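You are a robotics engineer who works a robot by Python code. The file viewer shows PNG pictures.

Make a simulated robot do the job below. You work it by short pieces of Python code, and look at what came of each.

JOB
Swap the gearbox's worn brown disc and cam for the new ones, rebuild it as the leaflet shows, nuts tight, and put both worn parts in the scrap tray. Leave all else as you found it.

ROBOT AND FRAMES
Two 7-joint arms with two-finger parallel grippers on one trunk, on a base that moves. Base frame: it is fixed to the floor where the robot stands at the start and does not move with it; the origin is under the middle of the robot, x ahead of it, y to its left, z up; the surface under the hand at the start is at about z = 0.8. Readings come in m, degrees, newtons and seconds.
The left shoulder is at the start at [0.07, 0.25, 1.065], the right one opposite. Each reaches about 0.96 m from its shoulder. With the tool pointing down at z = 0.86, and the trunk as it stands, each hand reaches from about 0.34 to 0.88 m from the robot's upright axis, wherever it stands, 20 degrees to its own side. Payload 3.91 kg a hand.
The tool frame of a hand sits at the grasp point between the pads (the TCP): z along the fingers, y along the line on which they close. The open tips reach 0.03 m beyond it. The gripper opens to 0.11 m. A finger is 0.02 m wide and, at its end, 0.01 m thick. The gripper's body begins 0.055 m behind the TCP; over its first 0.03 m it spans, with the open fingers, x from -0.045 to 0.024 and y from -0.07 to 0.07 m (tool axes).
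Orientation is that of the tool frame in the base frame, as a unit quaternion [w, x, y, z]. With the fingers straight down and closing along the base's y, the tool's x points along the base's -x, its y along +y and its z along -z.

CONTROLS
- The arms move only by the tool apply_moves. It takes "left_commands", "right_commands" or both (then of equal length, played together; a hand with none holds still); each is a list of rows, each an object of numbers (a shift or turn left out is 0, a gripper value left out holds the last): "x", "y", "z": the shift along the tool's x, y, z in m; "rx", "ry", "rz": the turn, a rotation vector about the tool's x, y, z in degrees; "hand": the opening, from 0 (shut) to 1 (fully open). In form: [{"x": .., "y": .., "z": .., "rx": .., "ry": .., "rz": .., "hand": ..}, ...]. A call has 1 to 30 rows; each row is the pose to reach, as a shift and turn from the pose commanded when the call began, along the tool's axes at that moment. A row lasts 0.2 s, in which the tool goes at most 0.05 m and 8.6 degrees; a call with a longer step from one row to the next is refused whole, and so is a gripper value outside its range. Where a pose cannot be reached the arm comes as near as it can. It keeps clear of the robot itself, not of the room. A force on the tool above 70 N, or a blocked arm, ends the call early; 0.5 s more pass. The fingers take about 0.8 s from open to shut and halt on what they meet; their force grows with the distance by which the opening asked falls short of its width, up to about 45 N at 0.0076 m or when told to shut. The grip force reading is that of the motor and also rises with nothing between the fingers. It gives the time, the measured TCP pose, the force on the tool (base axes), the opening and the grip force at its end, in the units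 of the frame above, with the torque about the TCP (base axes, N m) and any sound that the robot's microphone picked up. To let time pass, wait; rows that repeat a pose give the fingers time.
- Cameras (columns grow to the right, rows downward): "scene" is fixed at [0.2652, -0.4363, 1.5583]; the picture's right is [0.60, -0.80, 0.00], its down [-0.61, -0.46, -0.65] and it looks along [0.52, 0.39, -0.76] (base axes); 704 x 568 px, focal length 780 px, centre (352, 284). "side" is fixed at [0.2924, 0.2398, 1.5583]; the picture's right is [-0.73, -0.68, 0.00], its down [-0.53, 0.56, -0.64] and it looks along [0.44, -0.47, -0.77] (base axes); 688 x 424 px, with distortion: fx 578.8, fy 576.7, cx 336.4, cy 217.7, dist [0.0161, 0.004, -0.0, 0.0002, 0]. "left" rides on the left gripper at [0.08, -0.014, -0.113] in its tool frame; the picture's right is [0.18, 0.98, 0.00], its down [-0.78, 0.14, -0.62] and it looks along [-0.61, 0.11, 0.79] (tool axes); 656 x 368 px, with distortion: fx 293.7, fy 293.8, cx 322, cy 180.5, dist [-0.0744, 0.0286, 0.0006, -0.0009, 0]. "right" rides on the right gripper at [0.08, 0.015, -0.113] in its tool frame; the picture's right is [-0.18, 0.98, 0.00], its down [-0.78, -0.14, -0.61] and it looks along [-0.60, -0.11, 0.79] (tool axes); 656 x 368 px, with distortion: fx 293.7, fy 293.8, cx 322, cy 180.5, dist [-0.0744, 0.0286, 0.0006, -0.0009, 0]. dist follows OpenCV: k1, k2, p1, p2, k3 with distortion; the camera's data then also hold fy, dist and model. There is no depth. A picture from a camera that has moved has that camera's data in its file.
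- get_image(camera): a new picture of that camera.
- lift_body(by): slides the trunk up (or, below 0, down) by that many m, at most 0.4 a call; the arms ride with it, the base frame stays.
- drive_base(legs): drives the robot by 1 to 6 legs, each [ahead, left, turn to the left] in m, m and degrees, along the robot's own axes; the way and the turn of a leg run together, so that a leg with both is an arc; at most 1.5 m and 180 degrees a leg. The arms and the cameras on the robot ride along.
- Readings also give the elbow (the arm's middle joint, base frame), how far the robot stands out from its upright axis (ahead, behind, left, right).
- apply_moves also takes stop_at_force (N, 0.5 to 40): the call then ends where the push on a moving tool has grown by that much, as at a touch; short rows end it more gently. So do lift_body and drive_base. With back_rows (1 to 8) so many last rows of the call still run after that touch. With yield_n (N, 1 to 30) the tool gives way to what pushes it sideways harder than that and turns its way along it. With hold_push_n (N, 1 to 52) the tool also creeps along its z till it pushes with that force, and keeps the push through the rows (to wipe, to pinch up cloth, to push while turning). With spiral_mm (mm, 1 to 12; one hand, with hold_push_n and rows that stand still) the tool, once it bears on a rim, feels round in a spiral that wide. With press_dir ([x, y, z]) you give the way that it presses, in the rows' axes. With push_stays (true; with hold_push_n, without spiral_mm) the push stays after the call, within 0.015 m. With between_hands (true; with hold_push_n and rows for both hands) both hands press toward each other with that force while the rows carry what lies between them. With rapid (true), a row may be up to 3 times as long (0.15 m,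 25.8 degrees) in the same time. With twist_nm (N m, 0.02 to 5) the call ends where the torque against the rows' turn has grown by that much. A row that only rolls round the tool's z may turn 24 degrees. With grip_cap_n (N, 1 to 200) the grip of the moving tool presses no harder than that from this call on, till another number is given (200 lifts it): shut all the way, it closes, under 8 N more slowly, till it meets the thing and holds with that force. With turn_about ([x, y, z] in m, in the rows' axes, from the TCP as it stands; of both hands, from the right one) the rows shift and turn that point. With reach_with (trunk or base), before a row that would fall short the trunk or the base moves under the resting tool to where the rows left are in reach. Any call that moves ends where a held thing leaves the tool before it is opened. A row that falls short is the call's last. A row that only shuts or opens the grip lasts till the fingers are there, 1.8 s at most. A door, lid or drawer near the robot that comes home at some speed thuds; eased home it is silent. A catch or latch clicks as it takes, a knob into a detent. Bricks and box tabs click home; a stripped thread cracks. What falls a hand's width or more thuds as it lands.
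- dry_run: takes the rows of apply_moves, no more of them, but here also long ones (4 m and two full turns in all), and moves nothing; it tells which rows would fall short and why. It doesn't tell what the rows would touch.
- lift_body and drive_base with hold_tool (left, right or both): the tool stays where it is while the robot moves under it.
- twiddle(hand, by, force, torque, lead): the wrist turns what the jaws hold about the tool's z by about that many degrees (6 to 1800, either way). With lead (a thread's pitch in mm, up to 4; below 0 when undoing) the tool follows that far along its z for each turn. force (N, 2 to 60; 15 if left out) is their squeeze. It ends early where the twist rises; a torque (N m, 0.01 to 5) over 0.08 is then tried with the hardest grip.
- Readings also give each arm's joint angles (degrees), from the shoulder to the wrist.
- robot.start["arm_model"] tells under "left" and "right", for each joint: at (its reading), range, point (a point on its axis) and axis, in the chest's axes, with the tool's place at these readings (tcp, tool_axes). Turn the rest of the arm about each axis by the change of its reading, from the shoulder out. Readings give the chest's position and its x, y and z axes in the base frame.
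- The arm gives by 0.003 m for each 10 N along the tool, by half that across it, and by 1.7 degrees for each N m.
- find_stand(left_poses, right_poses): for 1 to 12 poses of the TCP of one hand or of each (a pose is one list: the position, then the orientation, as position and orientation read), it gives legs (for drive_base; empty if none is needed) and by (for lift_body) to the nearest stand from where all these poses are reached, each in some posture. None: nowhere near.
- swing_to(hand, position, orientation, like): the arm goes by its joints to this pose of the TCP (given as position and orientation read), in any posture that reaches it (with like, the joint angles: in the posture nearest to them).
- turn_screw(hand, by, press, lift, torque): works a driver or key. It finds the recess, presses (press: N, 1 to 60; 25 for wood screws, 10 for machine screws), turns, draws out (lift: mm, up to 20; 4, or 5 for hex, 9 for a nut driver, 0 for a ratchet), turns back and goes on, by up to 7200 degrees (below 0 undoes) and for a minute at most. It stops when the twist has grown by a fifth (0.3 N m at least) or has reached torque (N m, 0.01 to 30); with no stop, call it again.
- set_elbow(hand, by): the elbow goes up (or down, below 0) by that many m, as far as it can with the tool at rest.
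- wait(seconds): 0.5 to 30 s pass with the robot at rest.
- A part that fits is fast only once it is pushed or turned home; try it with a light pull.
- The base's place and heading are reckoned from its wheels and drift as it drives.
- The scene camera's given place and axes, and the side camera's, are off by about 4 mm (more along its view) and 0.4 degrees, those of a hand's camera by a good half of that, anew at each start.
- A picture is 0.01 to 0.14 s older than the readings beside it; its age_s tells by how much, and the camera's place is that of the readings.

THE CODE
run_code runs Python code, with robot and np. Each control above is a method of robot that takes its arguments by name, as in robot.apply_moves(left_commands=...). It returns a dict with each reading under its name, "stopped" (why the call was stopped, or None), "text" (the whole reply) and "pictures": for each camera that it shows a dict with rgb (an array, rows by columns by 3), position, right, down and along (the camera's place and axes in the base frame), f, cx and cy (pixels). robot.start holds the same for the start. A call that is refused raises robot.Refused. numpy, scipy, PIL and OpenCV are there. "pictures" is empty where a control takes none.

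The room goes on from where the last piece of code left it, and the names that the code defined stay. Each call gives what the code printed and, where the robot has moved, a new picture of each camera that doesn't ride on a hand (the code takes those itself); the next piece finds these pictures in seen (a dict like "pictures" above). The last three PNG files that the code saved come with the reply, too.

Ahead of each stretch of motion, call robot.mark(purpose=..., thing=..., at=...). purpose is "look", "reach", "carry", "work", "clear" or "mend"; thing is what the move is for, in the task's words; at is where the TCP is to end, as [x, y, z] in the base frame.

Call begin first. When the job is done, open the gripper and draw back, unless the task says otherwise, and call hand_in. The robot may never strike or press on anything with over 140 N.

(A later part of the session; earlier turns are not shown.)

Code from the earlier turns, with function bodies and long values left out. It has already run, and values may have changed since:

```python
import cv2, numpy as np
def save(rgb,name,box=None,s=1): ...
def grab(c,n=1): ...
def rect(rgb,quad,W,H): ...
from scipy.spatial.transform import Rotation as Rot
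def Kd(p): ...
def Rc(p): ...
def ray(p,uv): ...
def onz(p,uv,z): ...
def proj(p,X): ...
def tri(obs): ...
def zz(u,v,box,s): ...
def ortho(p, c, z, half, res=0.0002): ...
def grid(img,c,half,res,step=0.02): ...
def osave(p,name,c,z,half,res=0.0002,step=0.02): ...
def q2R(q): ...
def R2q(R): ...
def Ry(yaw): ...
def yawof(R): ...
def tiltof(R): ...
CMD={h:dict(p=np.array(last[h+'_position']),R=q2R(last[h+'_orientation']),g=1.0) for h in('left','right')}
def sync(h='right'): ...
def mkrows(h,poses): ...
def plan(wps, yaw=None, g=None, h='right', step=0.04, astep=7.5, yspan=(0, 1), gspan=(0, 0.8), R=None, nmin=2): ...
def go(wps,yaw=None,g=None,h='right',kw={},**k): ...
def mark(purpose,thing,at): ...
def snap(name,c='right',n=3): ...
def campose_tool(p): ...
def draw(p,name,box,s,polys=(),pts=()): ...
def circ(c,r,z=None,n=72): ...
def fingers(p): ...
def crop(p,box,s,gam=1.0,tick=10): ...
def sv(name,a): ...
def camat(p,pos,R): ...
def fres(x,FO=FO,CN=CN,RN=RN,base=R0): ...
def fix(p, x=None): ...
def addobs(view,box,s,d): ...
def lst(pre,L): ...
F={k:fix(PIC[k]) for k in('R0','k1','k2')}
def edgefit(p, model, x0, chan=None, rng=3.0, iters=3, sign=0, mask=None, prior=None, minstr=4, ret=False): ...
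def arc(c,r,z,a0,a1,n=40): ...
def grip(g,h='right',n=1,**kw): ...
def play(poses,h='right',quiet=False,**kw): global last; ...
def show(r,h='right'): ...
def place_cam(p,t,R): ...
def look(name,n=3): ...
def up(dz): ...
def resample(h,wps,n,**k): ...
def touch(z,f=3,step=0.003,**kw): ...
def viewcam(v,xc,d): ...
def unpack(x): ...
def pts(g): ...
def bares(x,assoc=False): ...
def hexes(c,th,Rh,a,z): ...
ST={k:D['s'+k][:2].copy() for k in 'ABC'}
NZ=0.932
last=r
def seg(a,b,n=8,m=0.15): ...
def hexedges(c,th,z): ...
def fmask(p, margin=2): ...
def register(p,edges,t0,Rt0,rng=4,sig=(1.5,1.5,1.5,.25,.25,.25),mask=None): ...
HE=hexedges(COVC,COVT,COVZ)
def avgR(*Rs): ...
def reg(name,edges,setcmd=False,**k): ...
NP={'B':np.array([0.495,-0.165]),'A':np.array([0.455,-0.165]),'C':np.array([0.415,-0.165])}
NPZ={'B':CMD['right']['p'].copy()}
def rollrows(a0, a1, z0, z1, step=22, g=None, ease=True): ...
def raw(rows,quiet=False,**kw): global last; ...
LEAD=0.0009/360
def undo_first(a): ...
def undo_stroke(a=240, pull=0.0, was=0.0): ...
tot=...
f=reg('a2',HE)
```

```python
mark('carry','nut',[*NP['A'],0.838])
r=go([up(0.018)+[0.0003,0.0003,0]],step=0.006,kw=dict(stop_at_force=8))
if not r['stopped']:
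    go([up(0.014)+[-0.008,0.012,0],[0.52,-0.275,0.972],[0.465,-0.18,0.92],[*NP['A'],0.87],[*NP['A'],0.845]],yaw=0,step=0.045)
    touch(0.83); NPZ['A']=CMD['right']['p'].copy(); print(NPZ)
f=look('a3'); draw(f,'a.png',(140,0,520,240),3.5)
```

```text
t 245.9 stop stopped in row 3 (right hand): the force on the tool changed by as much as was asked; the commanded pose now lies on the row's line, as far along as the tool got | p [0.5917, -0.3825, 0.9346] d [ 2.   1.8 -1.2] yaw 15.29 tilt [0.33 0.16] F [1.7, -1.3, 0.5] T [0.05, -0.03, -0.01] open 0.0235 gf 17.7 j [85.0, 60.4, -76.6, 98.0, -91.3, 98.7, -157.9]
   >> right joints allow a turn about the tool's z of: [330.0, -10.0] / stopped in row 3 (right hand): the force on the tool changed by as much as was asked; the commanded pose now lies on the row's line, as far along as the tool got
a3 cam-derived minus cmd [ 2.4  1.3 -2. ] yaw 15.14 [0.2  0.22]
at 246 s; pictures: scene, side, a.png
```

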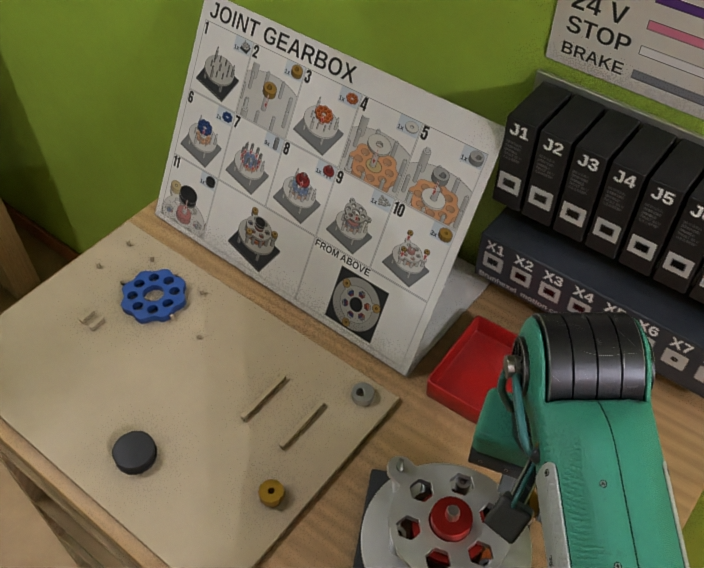

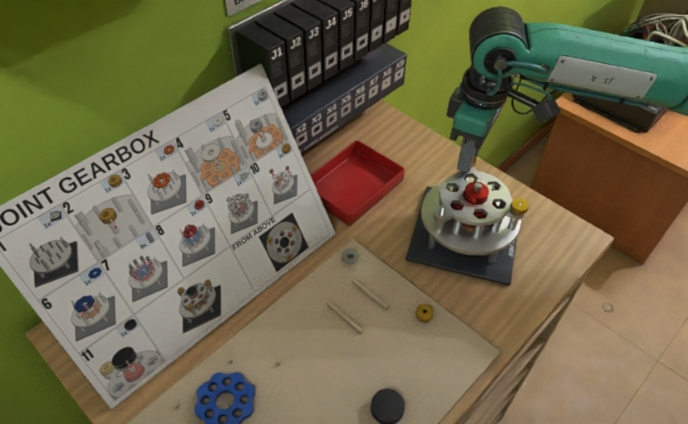

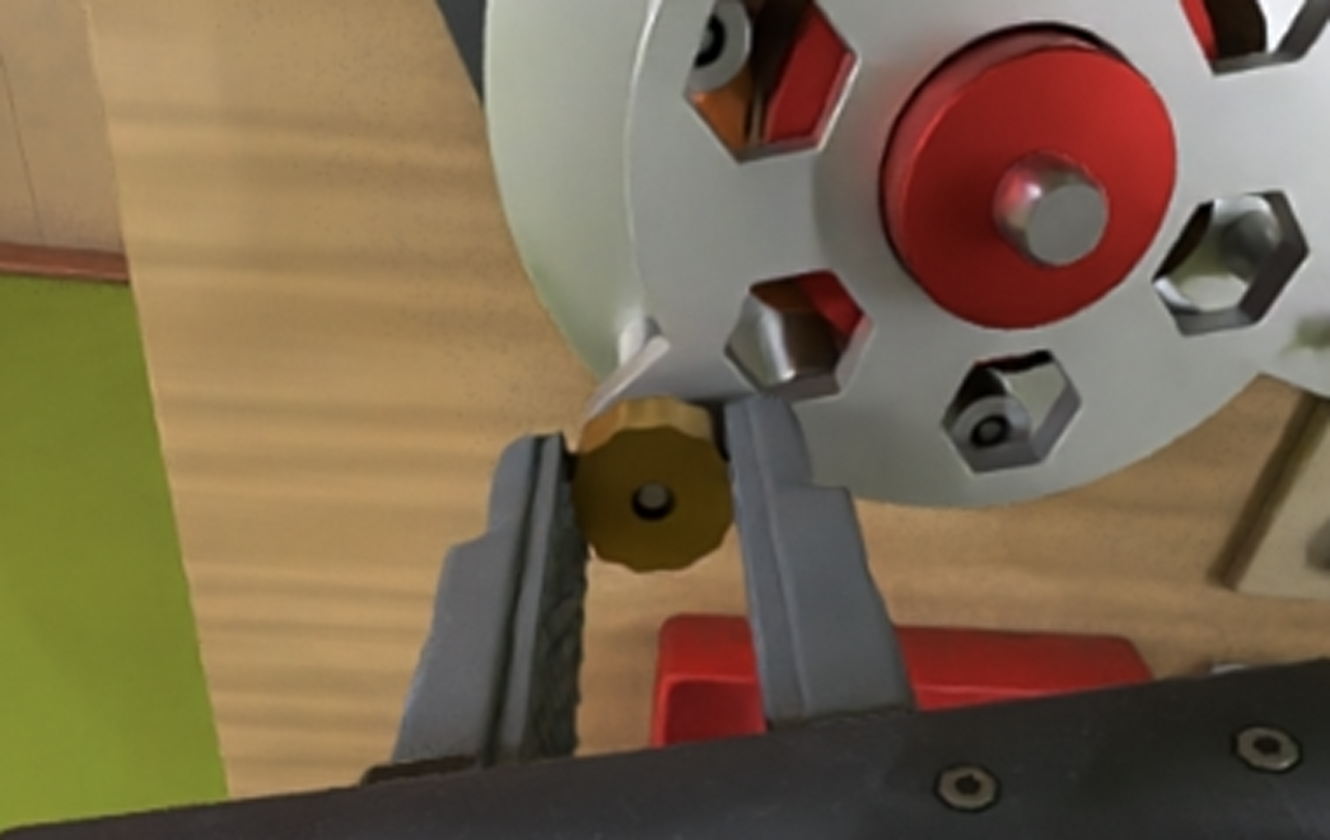

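```python
f=reg('a3',HE,True)
LEAD=0.0008/360
mark('work','nut',[*ST['A'],0.938])
CMD['right']['p'][:2]=ST['A']
r=undo_stroke(was=0.001); tot+=240; print(tot)
r=undo_stroke(pull=0.0025); tot+=240; print(tot,CMD['right']['p'])
f=look('a4'); f=reg('a4',HE); draw(f,'a.png',(190,0,450,230),5,HE+[circ(ST['A'],0.002,0.9136)])
```

```text
register: dev [-0.99 -0.68  1.6  -0.27 -0.11 -0.01] (196, 288, 0.2)
a3 registered minus cmd [0.22 0.04 0.8 ] yaw 14.99 tilt [ 0.11 -0.27]
t 252.8 stop None | p [0.5902, -0.3829, 0.933] d [ 0.5  1.4 -3.1] yaw 15.06 tilt [0.34 0.05] F [1.6, -1.1, 0.4] T [-0.02, -0.03, -0.01] open 0.0247 gf 17.8 j [83.5, 60.5, -75.4, 98.3, -92.1, 98.8, -157.8]
   >> right joints allow a turn about the tool's z of: [330.0, -10.0]
1075
t 259.4 stop None | p [0.5901, -0.3824, 0.935] d [ 0.4  1.9 -4.1] yaw 15.40 tilt [0. 0.] F [-3.5, 1.1, -4.1] T [0.01, 0.11, -0.03] open 0.0248 gf 16.5 j [78.4, 59.4, -68.2, 98.2, -94.3, 102.4, -158.3]
   >> right joints allow a turn about the tool's z of: [330.0, -10.0]
1315 [ 0.5897 -0.3843  0.9391]
a4 cam-derived minus cmd [-0.   1.1 -3.8] yaw 15.48 [-0.24  0.09]
register: dev [-1.5  -1.05  0.4  -0.46  0.08  0.19] (206, 288, 0.2)
a4 registered minus cmd [-1.63 -0.35 -1.96] yaw 15.19 tilt [-0.08 -0.46]
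at 259 s; pictures: scene, side, a.png
```

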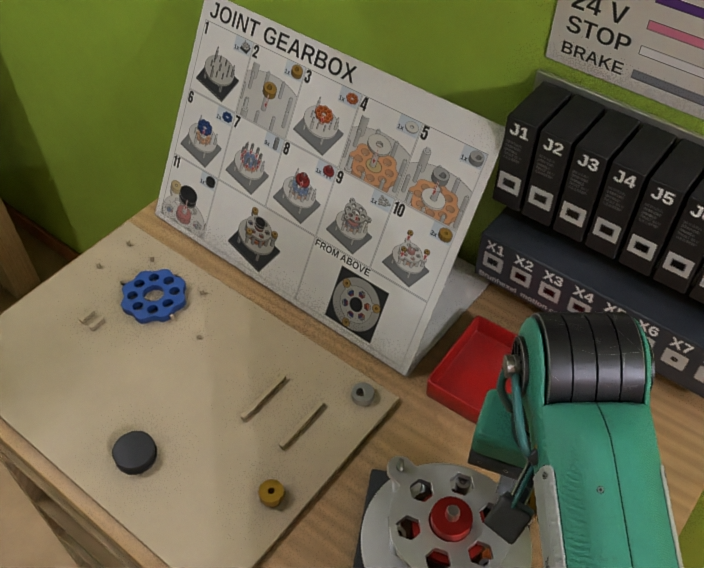

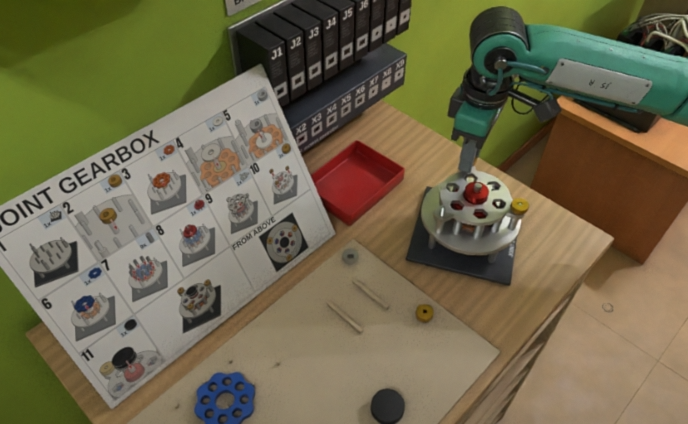

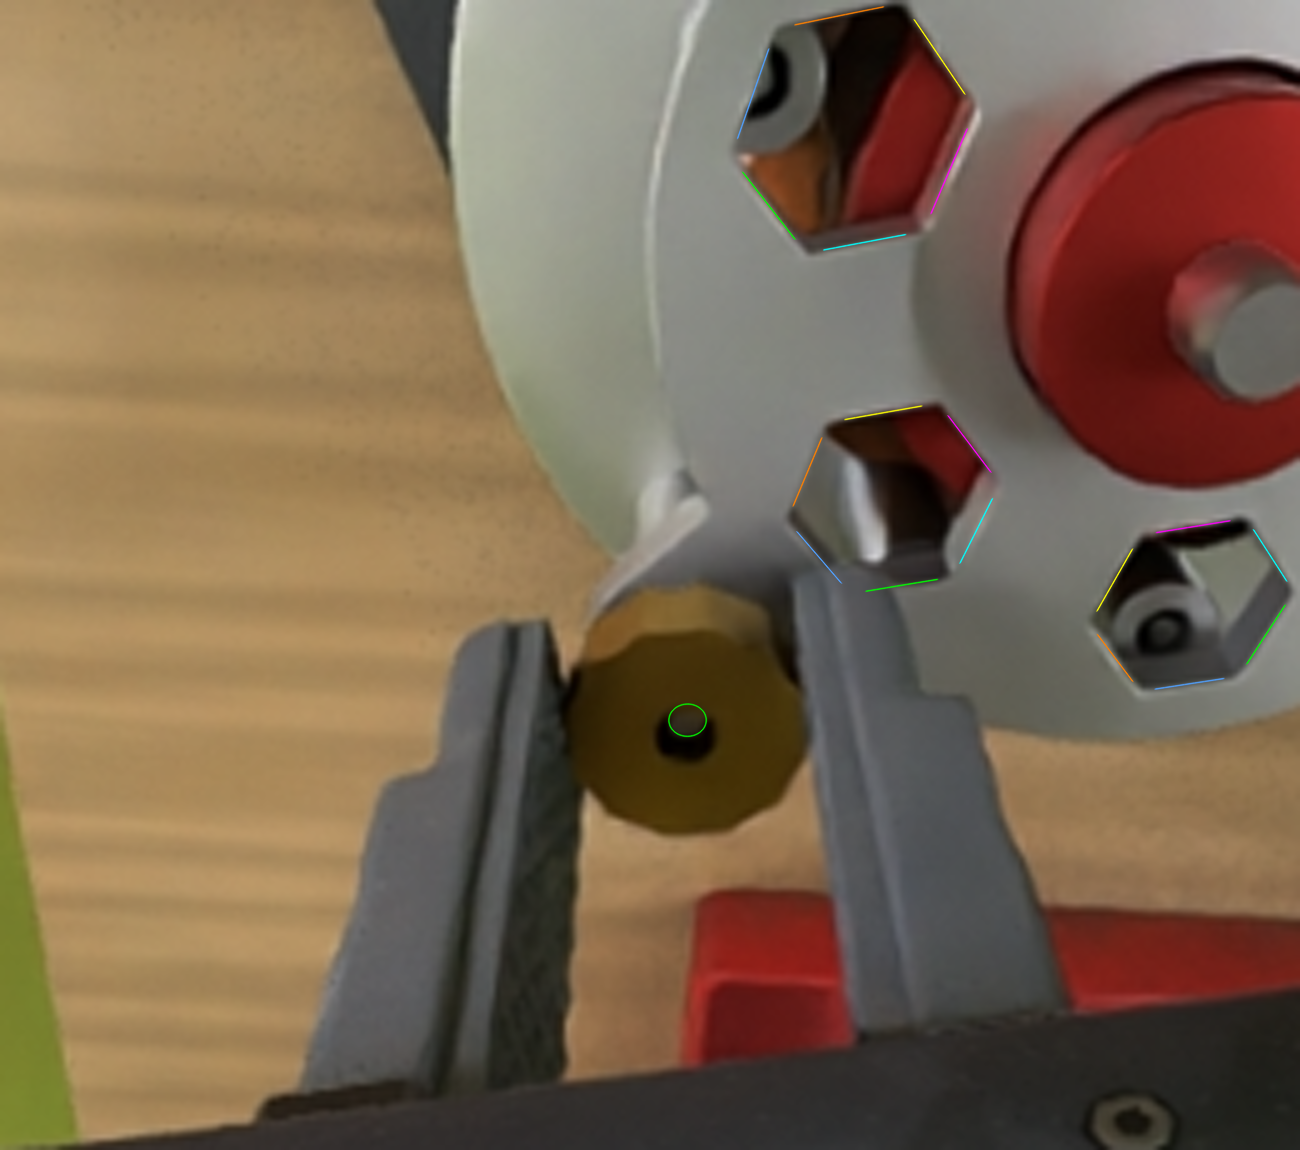

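```python
def undo_stroke(a=240,pull=0.0,was=0.0,shift=(0,0)):
    d=CMD['right']['R'].T@np.array([shift[0],shift[1],0.]); sh=dict(x=float(d[0]),y=float(d[1]))
    back=rollrows(0,a,0,-was)
    for i,q in enumerate(back): q.update({k:v*min(1,(i+1)/3) for k,v in sh.items()})
    rows=[dict(hand=0.30)]+back+[dict(rz=a,z=was,hand=0.0,**sh)]+[dict(q,**sh) for q in rollrows(a,0,-was,-was+a*LEAD+pull)]
    return raw(rows,grip_cap_n=20)
CMD['right']['p'][:2]=F['a4']['tp'][:2]+[0.0004,0]
r=undo_stroke(was=0.0028,pull=0.0028,shift=ST['A']-CMD['right']['p'][:2]); tot+=240; print(tot,CMD['right']['p'])
f=look('a5'); f=reg('a5',HE); draw(f,'a.png',(190,0,450,230),5,HE+[circ(ST['A'],0.002,0.9136)])
```

```text
t 266.7 stop None | p [0.5897, -0.383, 0.9371] d [ 0.   1.3 -2.6] yaw 15.51 tilt [-0.2  -0.26] F [-8.9, -1.6, -1.4] T [-0.02, 0.25, 0.0] open 0.0234 gf 17.7 j [77.2, 59.0, -66.7, 98.0, -95.0, 103.2, -158.5]
   >> right joints allow a turn about the tool's z of: [330.0, -10.0]
1555 [ 0.5897 -0.3843  0.9397]
a5 cam-derived minus cmd [-0.4  0.6 -3. ] yaw 15.49 [-0.3  -0.15]
register: dev [-1.94 -0.93  0.79 -0.61  0.12  0.28] (208, 288, 0.21)
a5 registered minus cmd [-2.34 -0.59 -0.79] yaw 15.28 tilt [-0.12 -0.61]
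at 267 s; pictures: scene, side, a.png
```

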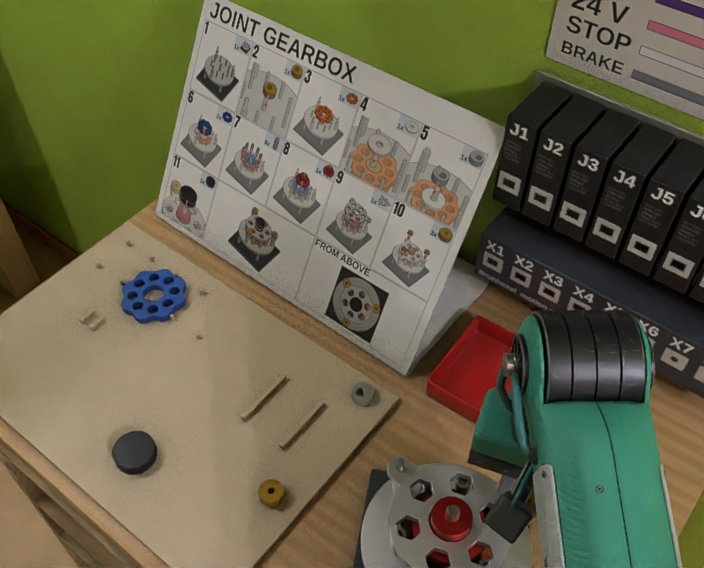

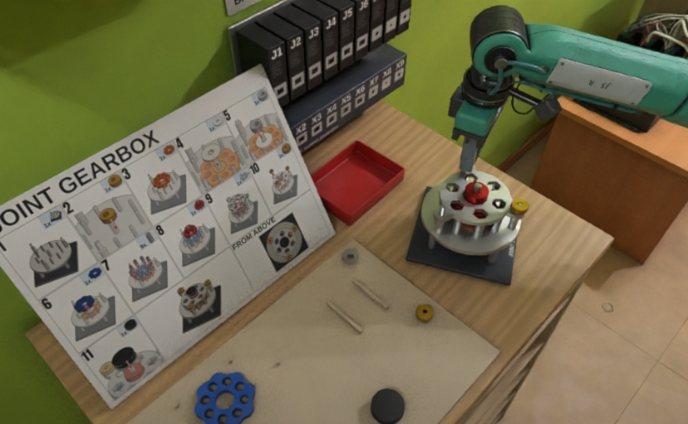

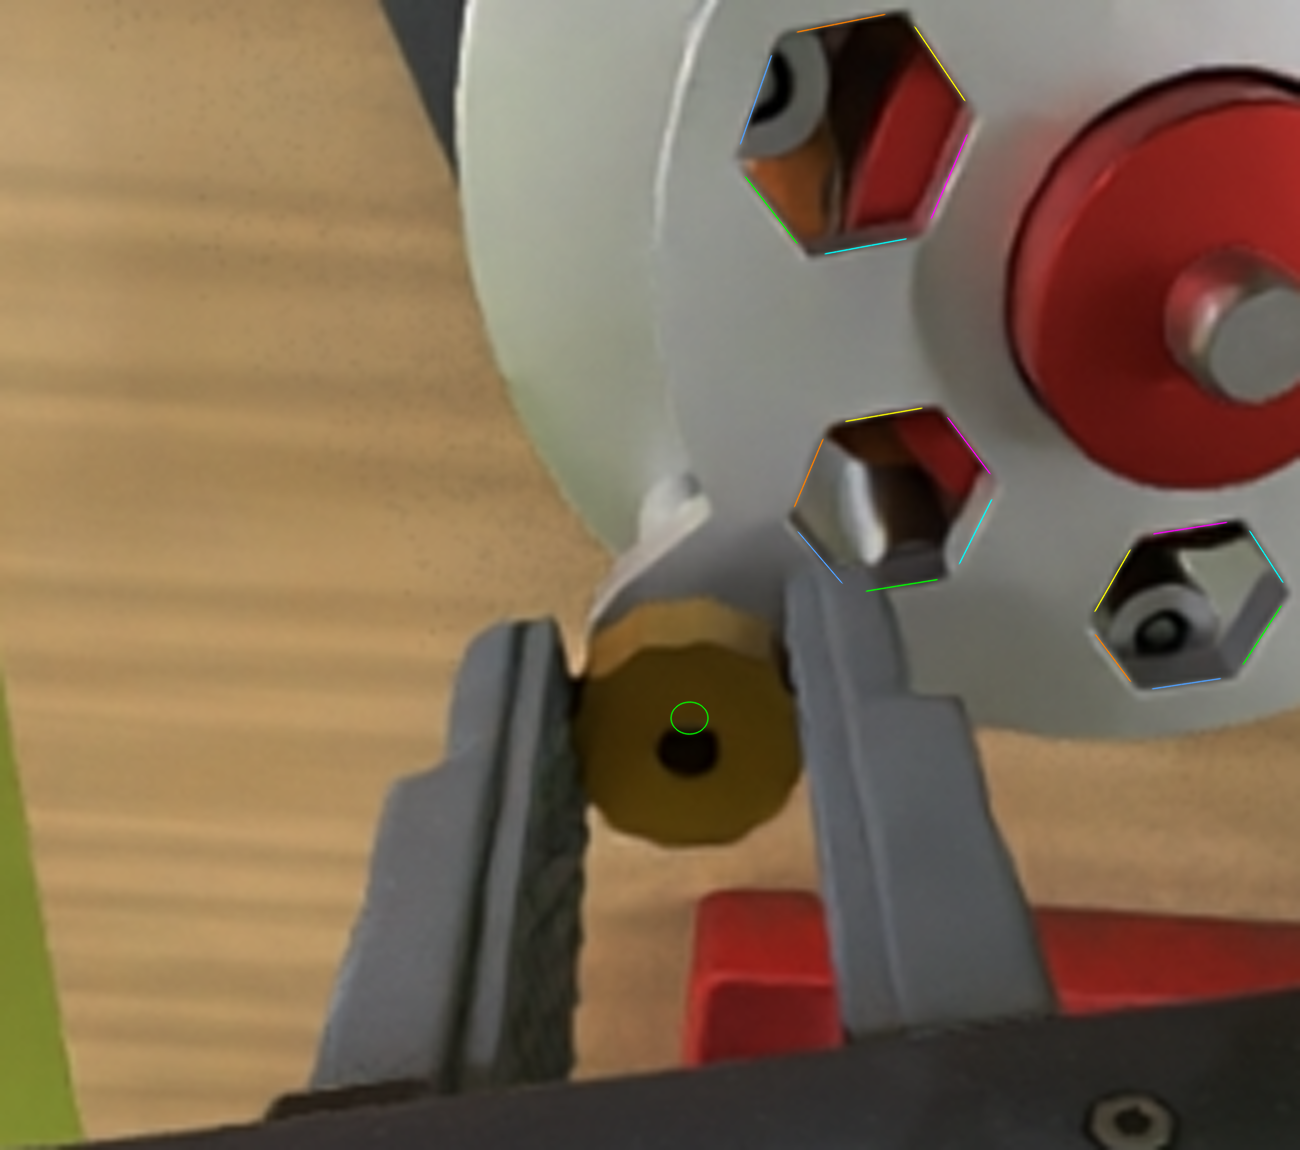

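```python
mark('carry','nut',[*NP['A'],0.838])
c=CMD['right']['p']+[-0.0018,-0.0003,0]
r=go([c+[0,0,0.001],c+[0,0,0.015]],step=0.005,kw=dict(stop_at_force=14))
if not r['stopped']:
    go([up(0.014)+[-0.008,0.012,0],[0.52,-0.275,0.972],[0.465,-0.18,0.92],[*NP['A'],0.87],[*NP['A'],0.845]],yaw=0,step=0.045)
    touch(0.83); NPZ['A']=CMD['right']['p'].copy(); print(NPZ)
f=look('a6'); draw(f,'a.png',(140,0,520,240),3.5)
```

```text
t 268.2 stop None | p [0.5897, -0.3822, 0.9537] d [ 1.8  2.4 -1. ] yaw 15.29 tilt [ 0.36 -0.07] F [-0.5, -0.3, -1.1] T [0.01, -0.01, -0.04] open 0.0234 gf 16.8 j [78.4, 59.0, -65.9, 98.2, -94.4, 104.4, -158.0]
   >> right joints allow a turn about the tool's z of: [330.0, -10.0]
t 270.9 stop None | p [0.456, -0.1632, 0.8416] d [ 1.   1.8 -3.4] yaw 0.23 tilt [ 0.23 -0.11] F [-0.5, -1.0, 0.0] T [-0.01, 0.0, 0.02] open 0.0234 gf 17.0 j [72.9, 45.1, -79.6, 124.4, -101.3, 95.2, -102.5]
   >> right joints allow a turn about the tool's z of: [280.0, -70.0]
t 272.0 stop stopped in row 3 (right hand): the force on the tool changed by as much as was asked; the commanded pose now lies on the row's line, as far along as the tool got | p [0.4553, -0.1629, 0.8382] d [ 0.3  2.1 -0.8] yaw 0.23 tilt [ 0.11 -0.11] F [-0.2, -0.6, -0.3] T [0.04, -0.01, 0.02] open 0.0234 gf 17.2 j [72.7, 45.0, -79.8, 124.2, -101.6, 95.1, -102.6]
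   >> right joints allow a turn about the tool's z of: [280.0, -70.0] / stopped in row 3 (right hand): the force on the tool changed by as much as was asked; the commanded pose now lies on the row's line, as far along as the tool got
{'B': array([ 0.495 , -0.165 ,  0.8388]), 'A': array([ 0.455, -0.165,  0.839])}
a6 cam-derived minus cmd [1.  0.5 1.3] yaw 0.14 [ 0.15 -0.13]
at 272 s; pictures: scene, side, a.png
```

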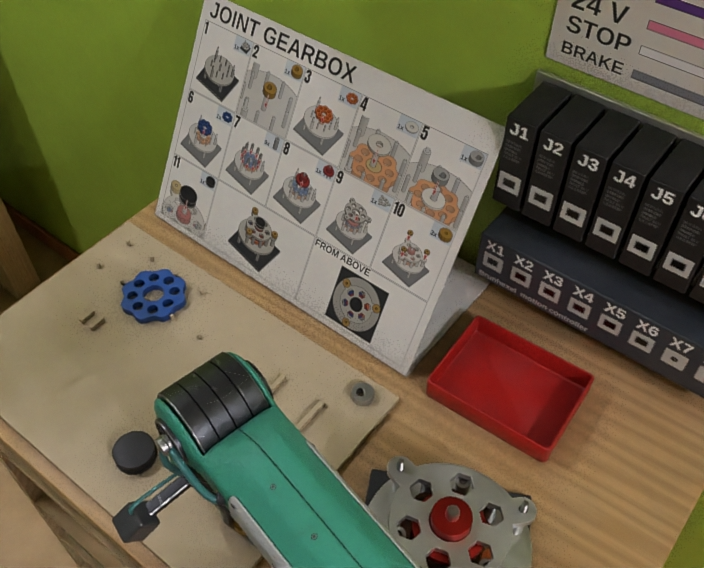

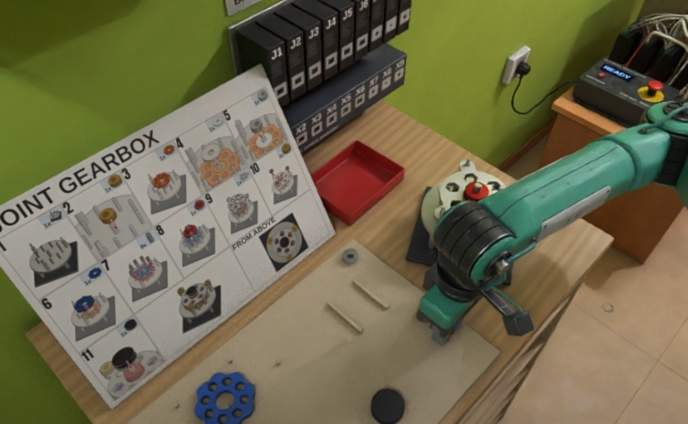

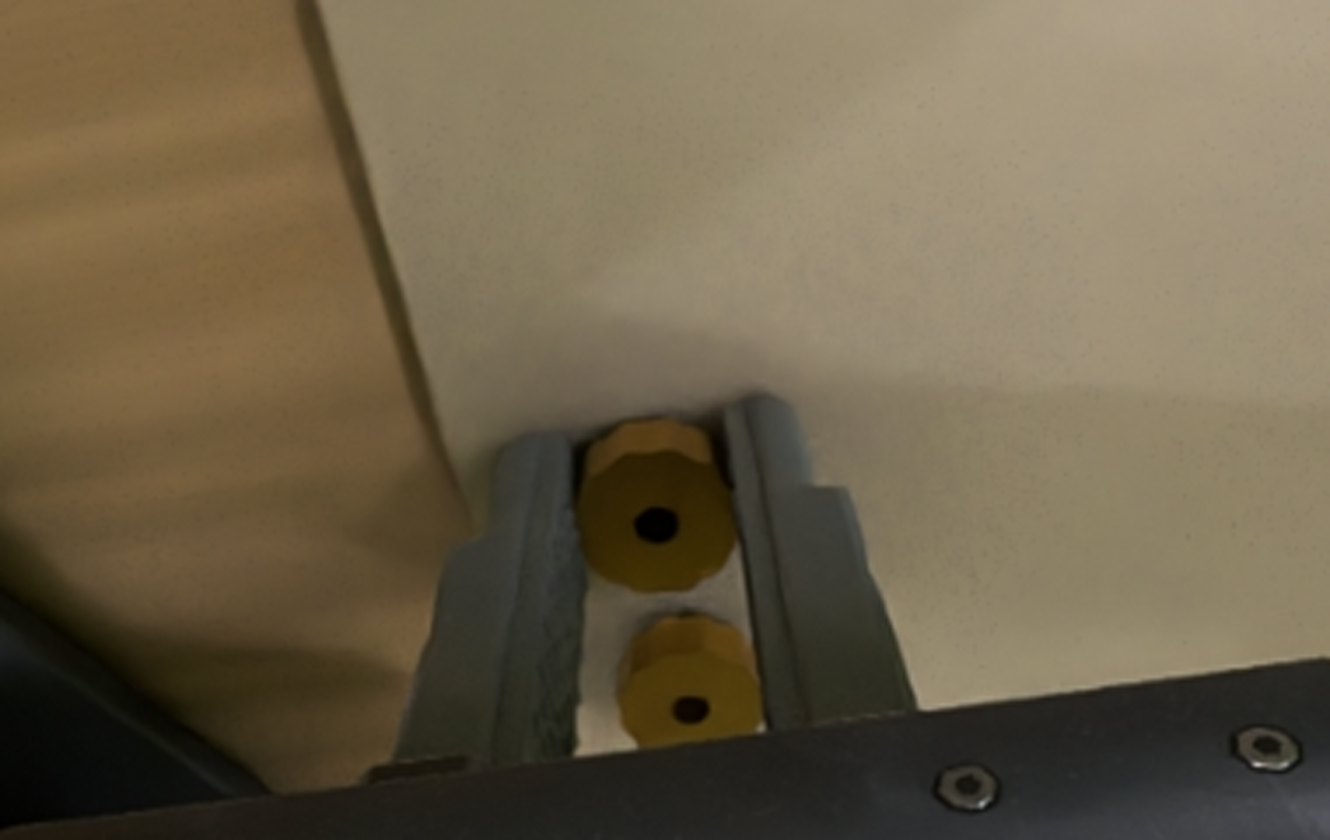

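```python
mark('clear','nut',up(0.03))
grip(0.32)
mark('reach','nut',[*ST['C'],NZ])
go([up(0.04),[0.458,-0.24,0.96],[0.472,-0.335,0.972],[*ST['C'],0.953]],yaw=-100,g=0.31,yspan=(0.1,0.95),step=0.045)
f=look('c1'); f=reg('c1',HE)
draw(f,'a.png',(140,0,520,240),4,HE+[circ(ST['C'],0.0125,0.9136)])
```

```text
t 272.6 stop None | p [0.4567, -0.1628, 0.839] d [1.7 2.2 0. ] yaw 0.23 tilt [ 0.12 -0.23] F [-0.1, -0.7, -0.8] T [-0.01, -0.02, 0.04] open 0.0356 gf 0.0 j [72.6, 45.0, -79.8, 124.2, -101.6, 95.0, -102.6]
   >> right joints allow a turn about the tool's z of: [280.0, -70.0]
t 277.1 stop None | p [0.4813, -0.3557, 0.9522] d [ 2.1  0.4 -0.8] yaw -99.82 tilt [0.1  0.24] F [0.7, 0.1, -0.1] T [0.02, -0.01, -0.01] open 0.0339 gf 0.0 j [78.5, 69.1, -67.1, 119.1, -87.6, 102.3, -30.7]
   >> right joints allow a turn about the tool's z of: [200.0, -140.0]
c1 cam-derived minus cmd [1.2 0.8 0.7] yaw -99.89 [0.07 0.16]
register: dev [ 0.49 -0.3   0.99  0.25 -0.23  0.16] (201, 288, 0.2)
c1 registered minus cmd [ 1.32 -0.2   1.21] yaw -99.84 tilt [0.23 0.25]
at 277 s; pictures: scene, side, a.png
```

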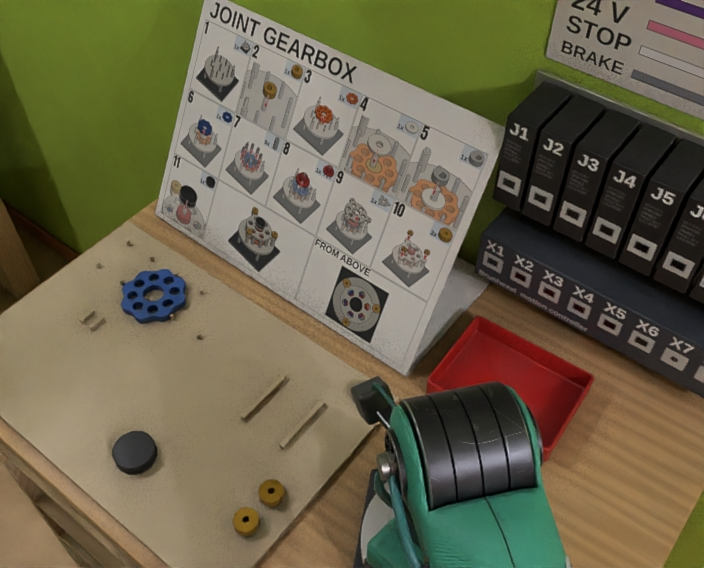

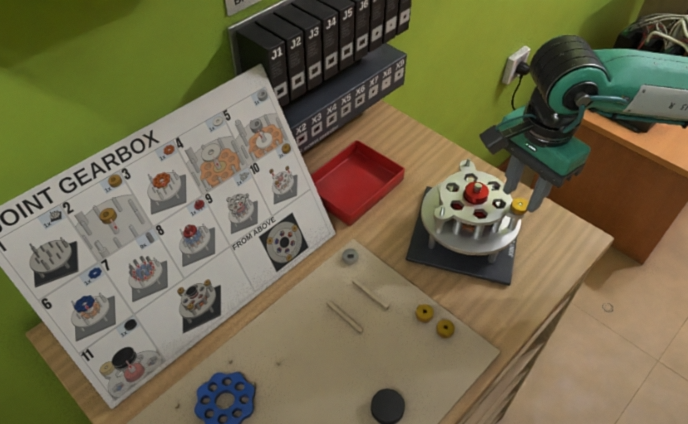

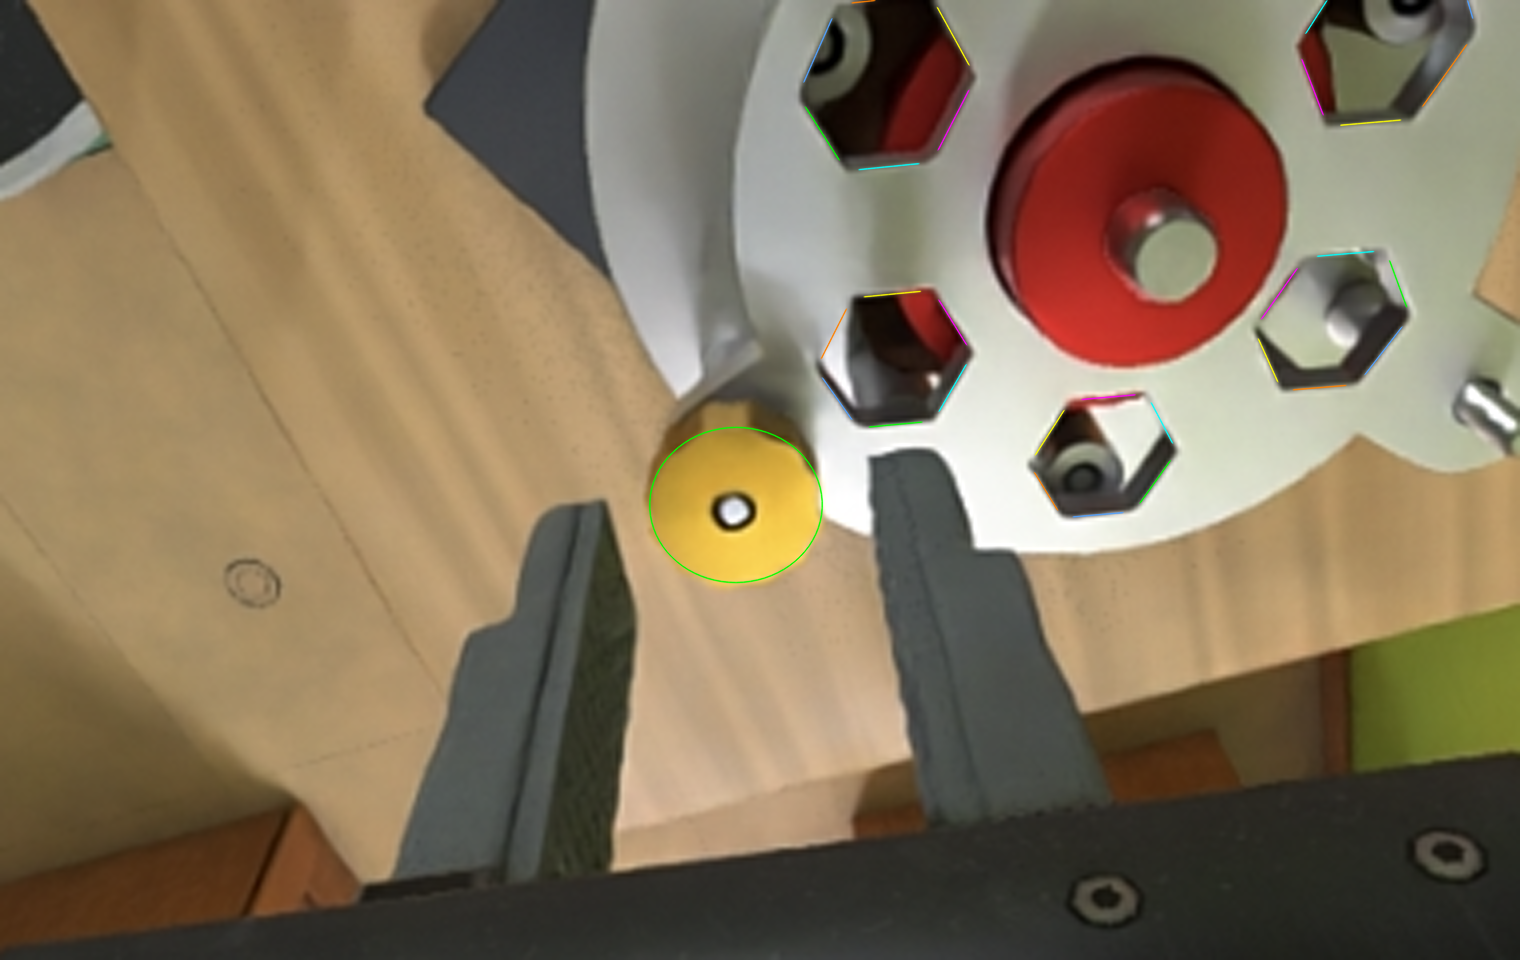

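```python
sc=onz(F['c1'],zz(733,510,(140,0),4),0.9138)[:2]; print(sc,ST['C'])
CMD['right']['p']=F['c1']['tp'].copy()
go([[*sc,0.945],[*sc,0.933]],step=0.015)
grip(0.0,grip_cap_n=20)
mark('work','nut',[*sc,0.939])
r=undo_first(115); tot=115
for i in range(6):
    if r['stopped']: break
    r=undo_stroke(pull=0.0028 if i==5 else 0); tot+=240; print(tot)
f=look('c2'); f=reg('c2',HE); draw(f,'a.png',(190,0,450,230),5,HE+[circ(ST['C'],0.002,0.9136)])
```

```text
[ 0.4787 -0.3562] [ 0.4792 -0.3561]
t 278.0 stop None | p [0.4795, -0.3534, 0.9313] d [ 0.8  2.8 -1.7] yaw -99.82 tilt [0.1  0.24] F [-0.4, -1.2, -0.8] T [-0.02, 0.01, -0.02] open 0.0339 gf 0.1 j [76.3, 69.5, -68.0, 119.8, -89.7, 100.0, -30.8]
   >> right joints allow a turn about the tool's z of: [200.0, -140.0]
t 278.8 stop None | p [0.4794, -0.3537, 0.9315] d [ 0.7  2.5 -1.5] yaw -99.82 tilt [ 0.15 -0.18] F [-1.4, -1.6, -0.1] T [-0.08, -0.09, 0.03] open 0.0245 gf 16.0 j [76.4, 69.4, -68.1, 119.9, -89.9, 100.3, -30.6]
   >> right joints allow a turn about the tool's z of: [200.0, -140.0]
t 280.6 stop None | p [0.4787, -0.3551, 0.9325] d [-0.   1.1 -0.8] yaw 15.29 tilt [-0.23 -0.03] F [-6.0, -0.8, -0.8] T [0.0, 0.05, 0.0] open 0.0234 gf 18.7 j [73.8, 69.0, -65.0, 119.7, -90.1, 101.5, -145.8]
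   >> right joints allow a turn about the tool's z of: [310.0, -20.0]
t 288.4 stop None | p [0.4792, -0.3549, 0.9328] d [ 0.5  1.3 -1. ] yaw 15.40 tilt [0.21 0.14] F [-2.4, -1.9, 0.2] T [-0.02, -0.06, -0.05] open 0.0234 gf 17.5 j [73.4, 69.1, -64.3, 120.0, -90.2, 101.4, -146.0]
   >> right joints allow a turn about the tool's z of: [310.0, -20.0]
355
t 295.1 stop None | p [0.479, -0.3543, 0.9331] d [ 0.3  1.9 -1.2] yaw 15.17 tilt [-0.1  -0.13] F [-2.1, -2.1, -3.1] T [-0.03, 0.01, -0.03] open 0.0248 gf 16.7 j [72.8, 68.9, -63.8, 119.8, -90.4, 101.8, -145.8]
   >> right joints allow a turn about the tool's z of: [310.0, -20.0]
595
t 301.8 stop None | p [0.4792, -0.3543, 0.9346] d [ 0.5  1.9 -0.3] yaw 15.29 tilt [0.11 0.02] F [-1.1, -1.9, -0.8] T [-0.05, -0.03, 0.01] open 0.0249 gf 16.7 j [73.3, 68.9, -63.7, 119.7, -90.0, 102.0, -145.8]
   >> right joints allow a turn about the tool's z of: [310.0, -20.0]
835
t 308.4 stop None | p [0.4783, -0.3545, 0.9362] d [-0.4  1.7  0.8] yaw 15.51 tilt [0.33 0.16] F [0.5, -1.9, 2.7] T [0.03, -0.06, 0.01] open 0.0235 gf 17.4 j [72.9, 69.1, -63.7, 120.0, -90.4, 101.6, -146.1]
   >> right joints allow a turn about the tool's z of: [310.0, -20.0]
1075
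t 314.9 stop None | p [0.4799, -0.3541, 0.9355] d [ 1.2  2.1 -0.4] yaw 15.17 tilt [ 0.24 -0.08] F [0.9, -0.6, -0.4] T [-0.04, -0.06, 0.03] open 0.0236 gf 16.1 j [74.5, 69.0, -64.7, 119.8, -89.9, 101.9, -145.6]
   >> right joints allow a turn about the tool's z of: [310.0, -20.0]
1315
t 321.8 stop None | p [0.4781, -0.3544, 0.9369] d [-0.6  1.8 -2.4] yaw 15.40 tilt [0. 0.] F [-1.2, -2.0, -1.0] T [-0.06, 0.04, -0.02] open 0.0244 gf 17.4 j [72.8, 68.7, -62.9, 119.8, -90.1, 102.6, -145.8]
   >> right joints allow a turn about the tool's z of: [310.0, -20.0]
1555
c2 cam-derived minus cmd [ 0.7  1.4 -1.4] yaw 15.47 [-0.01  0.04]
register: dev [-0.19 -0.28  0.56 -0.03 -0.02  0.01] (31, 288, 0.1)
c2 registered minus cmd [-0.45  0.5  -0.41] yaw 15.01 tilt [ 0.02 -0.03]
at 322 s; pictures: scene, side, a.png
```

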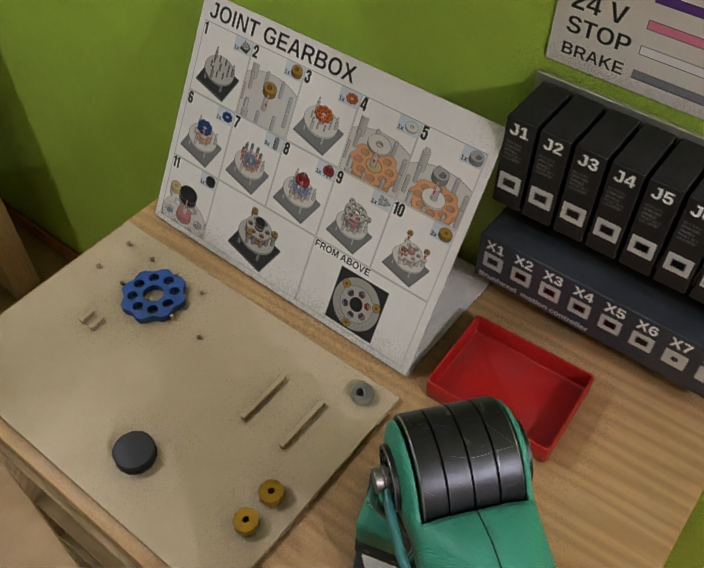

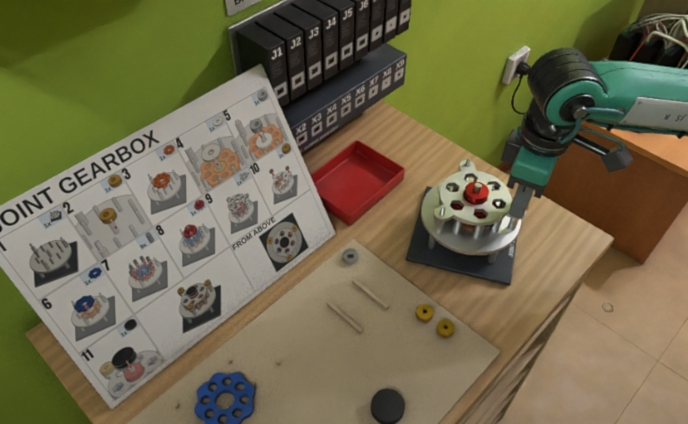

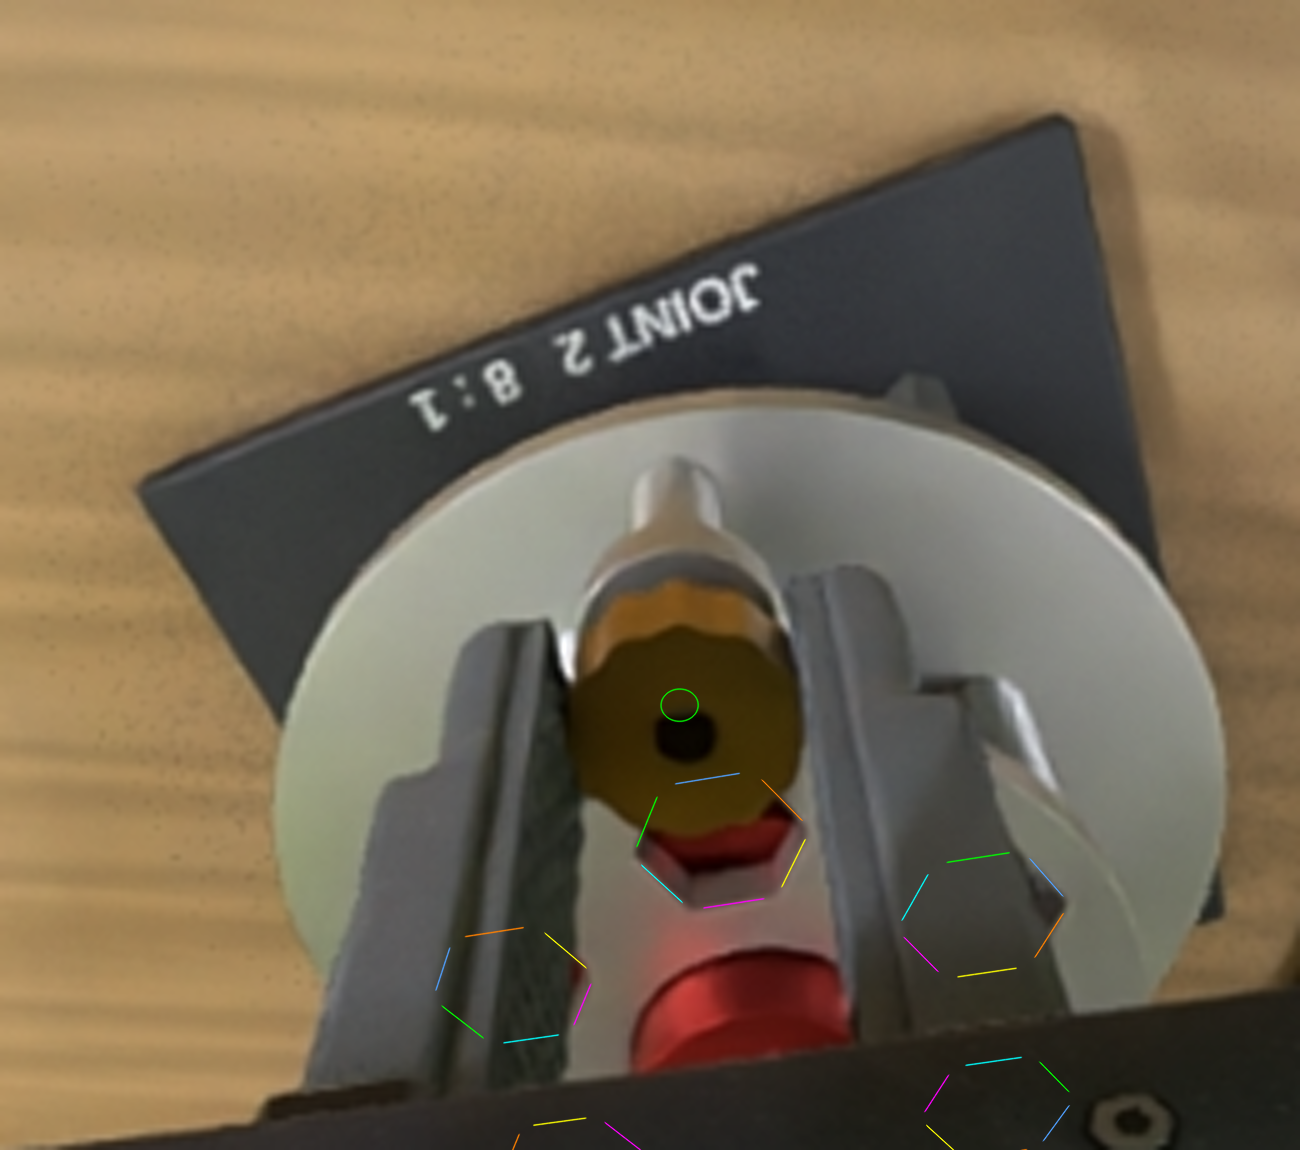

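```python
mark('carry','nut',[*NP['C'],0.838])
c=CMD['right']['p']+[-0.0002,-0.0004,0]
r=go([c+[0,0,0.001],c+[0,0,0.015]],step=0.005,kw=dict(stop_at_force=10))
if not r['stopped']:
    go([up(0.008)+[-0.008,0.012,0],[0.435,-0.25,0.94],[0.418,-0.178,0.895],[*NP['C'],0.865],[*NP['C'],0.845]],yaw=0,step=0.045)
    touch(0.83); NPZ['C']=CMD['right']['p'].copy(); print(NPZ)
f=look('c3'); draw(f,'a.png',(140,0,520,240),3.5)
```

```text
t 323.2 stop None | p [0.4791, -0.3538, 0.952] d [ 0.6  2.8 -2.3] yaw 15.29 tilt [0.11 0.02] F [-0.2, -0.1, -1.1] T [-0.02, 0.03, -0.01] open 0.0244 gf 17.1 j [74.2, 68.5, -61.9, 119.5, -88.6, 104.2, -145.5]
   >> right joints allow a turn about the tool's z of: [310.0, -20.0]
t 325.5 stop None | p [0.4152, -0.1632, 0.8448] d [ 0.2  1.8 -0.2] yaw 0.11 tilt [ 0.23 -0.23] F [-0.3, -0.8, -0.6] T [-0.01, 0.02, 0.02] open 0.0244 gf 17.7 j [67.6, 45.8, -74.4, 131.3, -102.6, 99.6, -97.7]
   >> right joints allow a turn about the tool's z of: [270.0, -70.0]
t 326.8 stop stopped in row 4 (right hand): the force on the tool changed by as much as was asked; the commanded pose now lies on the row's line, as far along as the tool got | p [0.4142, -0.1617, 0.8396] d [-0.8  3.3 -0.8] yaw 0.23 tilt [ 0.23 -0.23] F [-0.4, 0.4, 0.2] T [-0.01, -0.01, -0.04] open 0.0244 gf 17.3 j [67.2, 45.7, -74.8, 131.0, -103.3, 99.2, -97.9]
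   >> right joints allow a turn about the tool's z of: [270.0, -70.0] / stopped in row 4 (right hand): the force on the tool changed by as much as was asked; the commanded pose now lies on the row's line, as far along as the tool got
{'B': array([ 0.495 , -0.165 ,  0.8388]), 'A': array([ 0.455, -0.165,  0.839]), 'C': array([ 0.415 , -0.165 ,  0.8404])}
c3 cam-derived minus cmd [-0.8  1.1 -1.1] yaw 0.01 [ 0.13 -0.23]
at 327 s; pictures: scene, side, a.png
```

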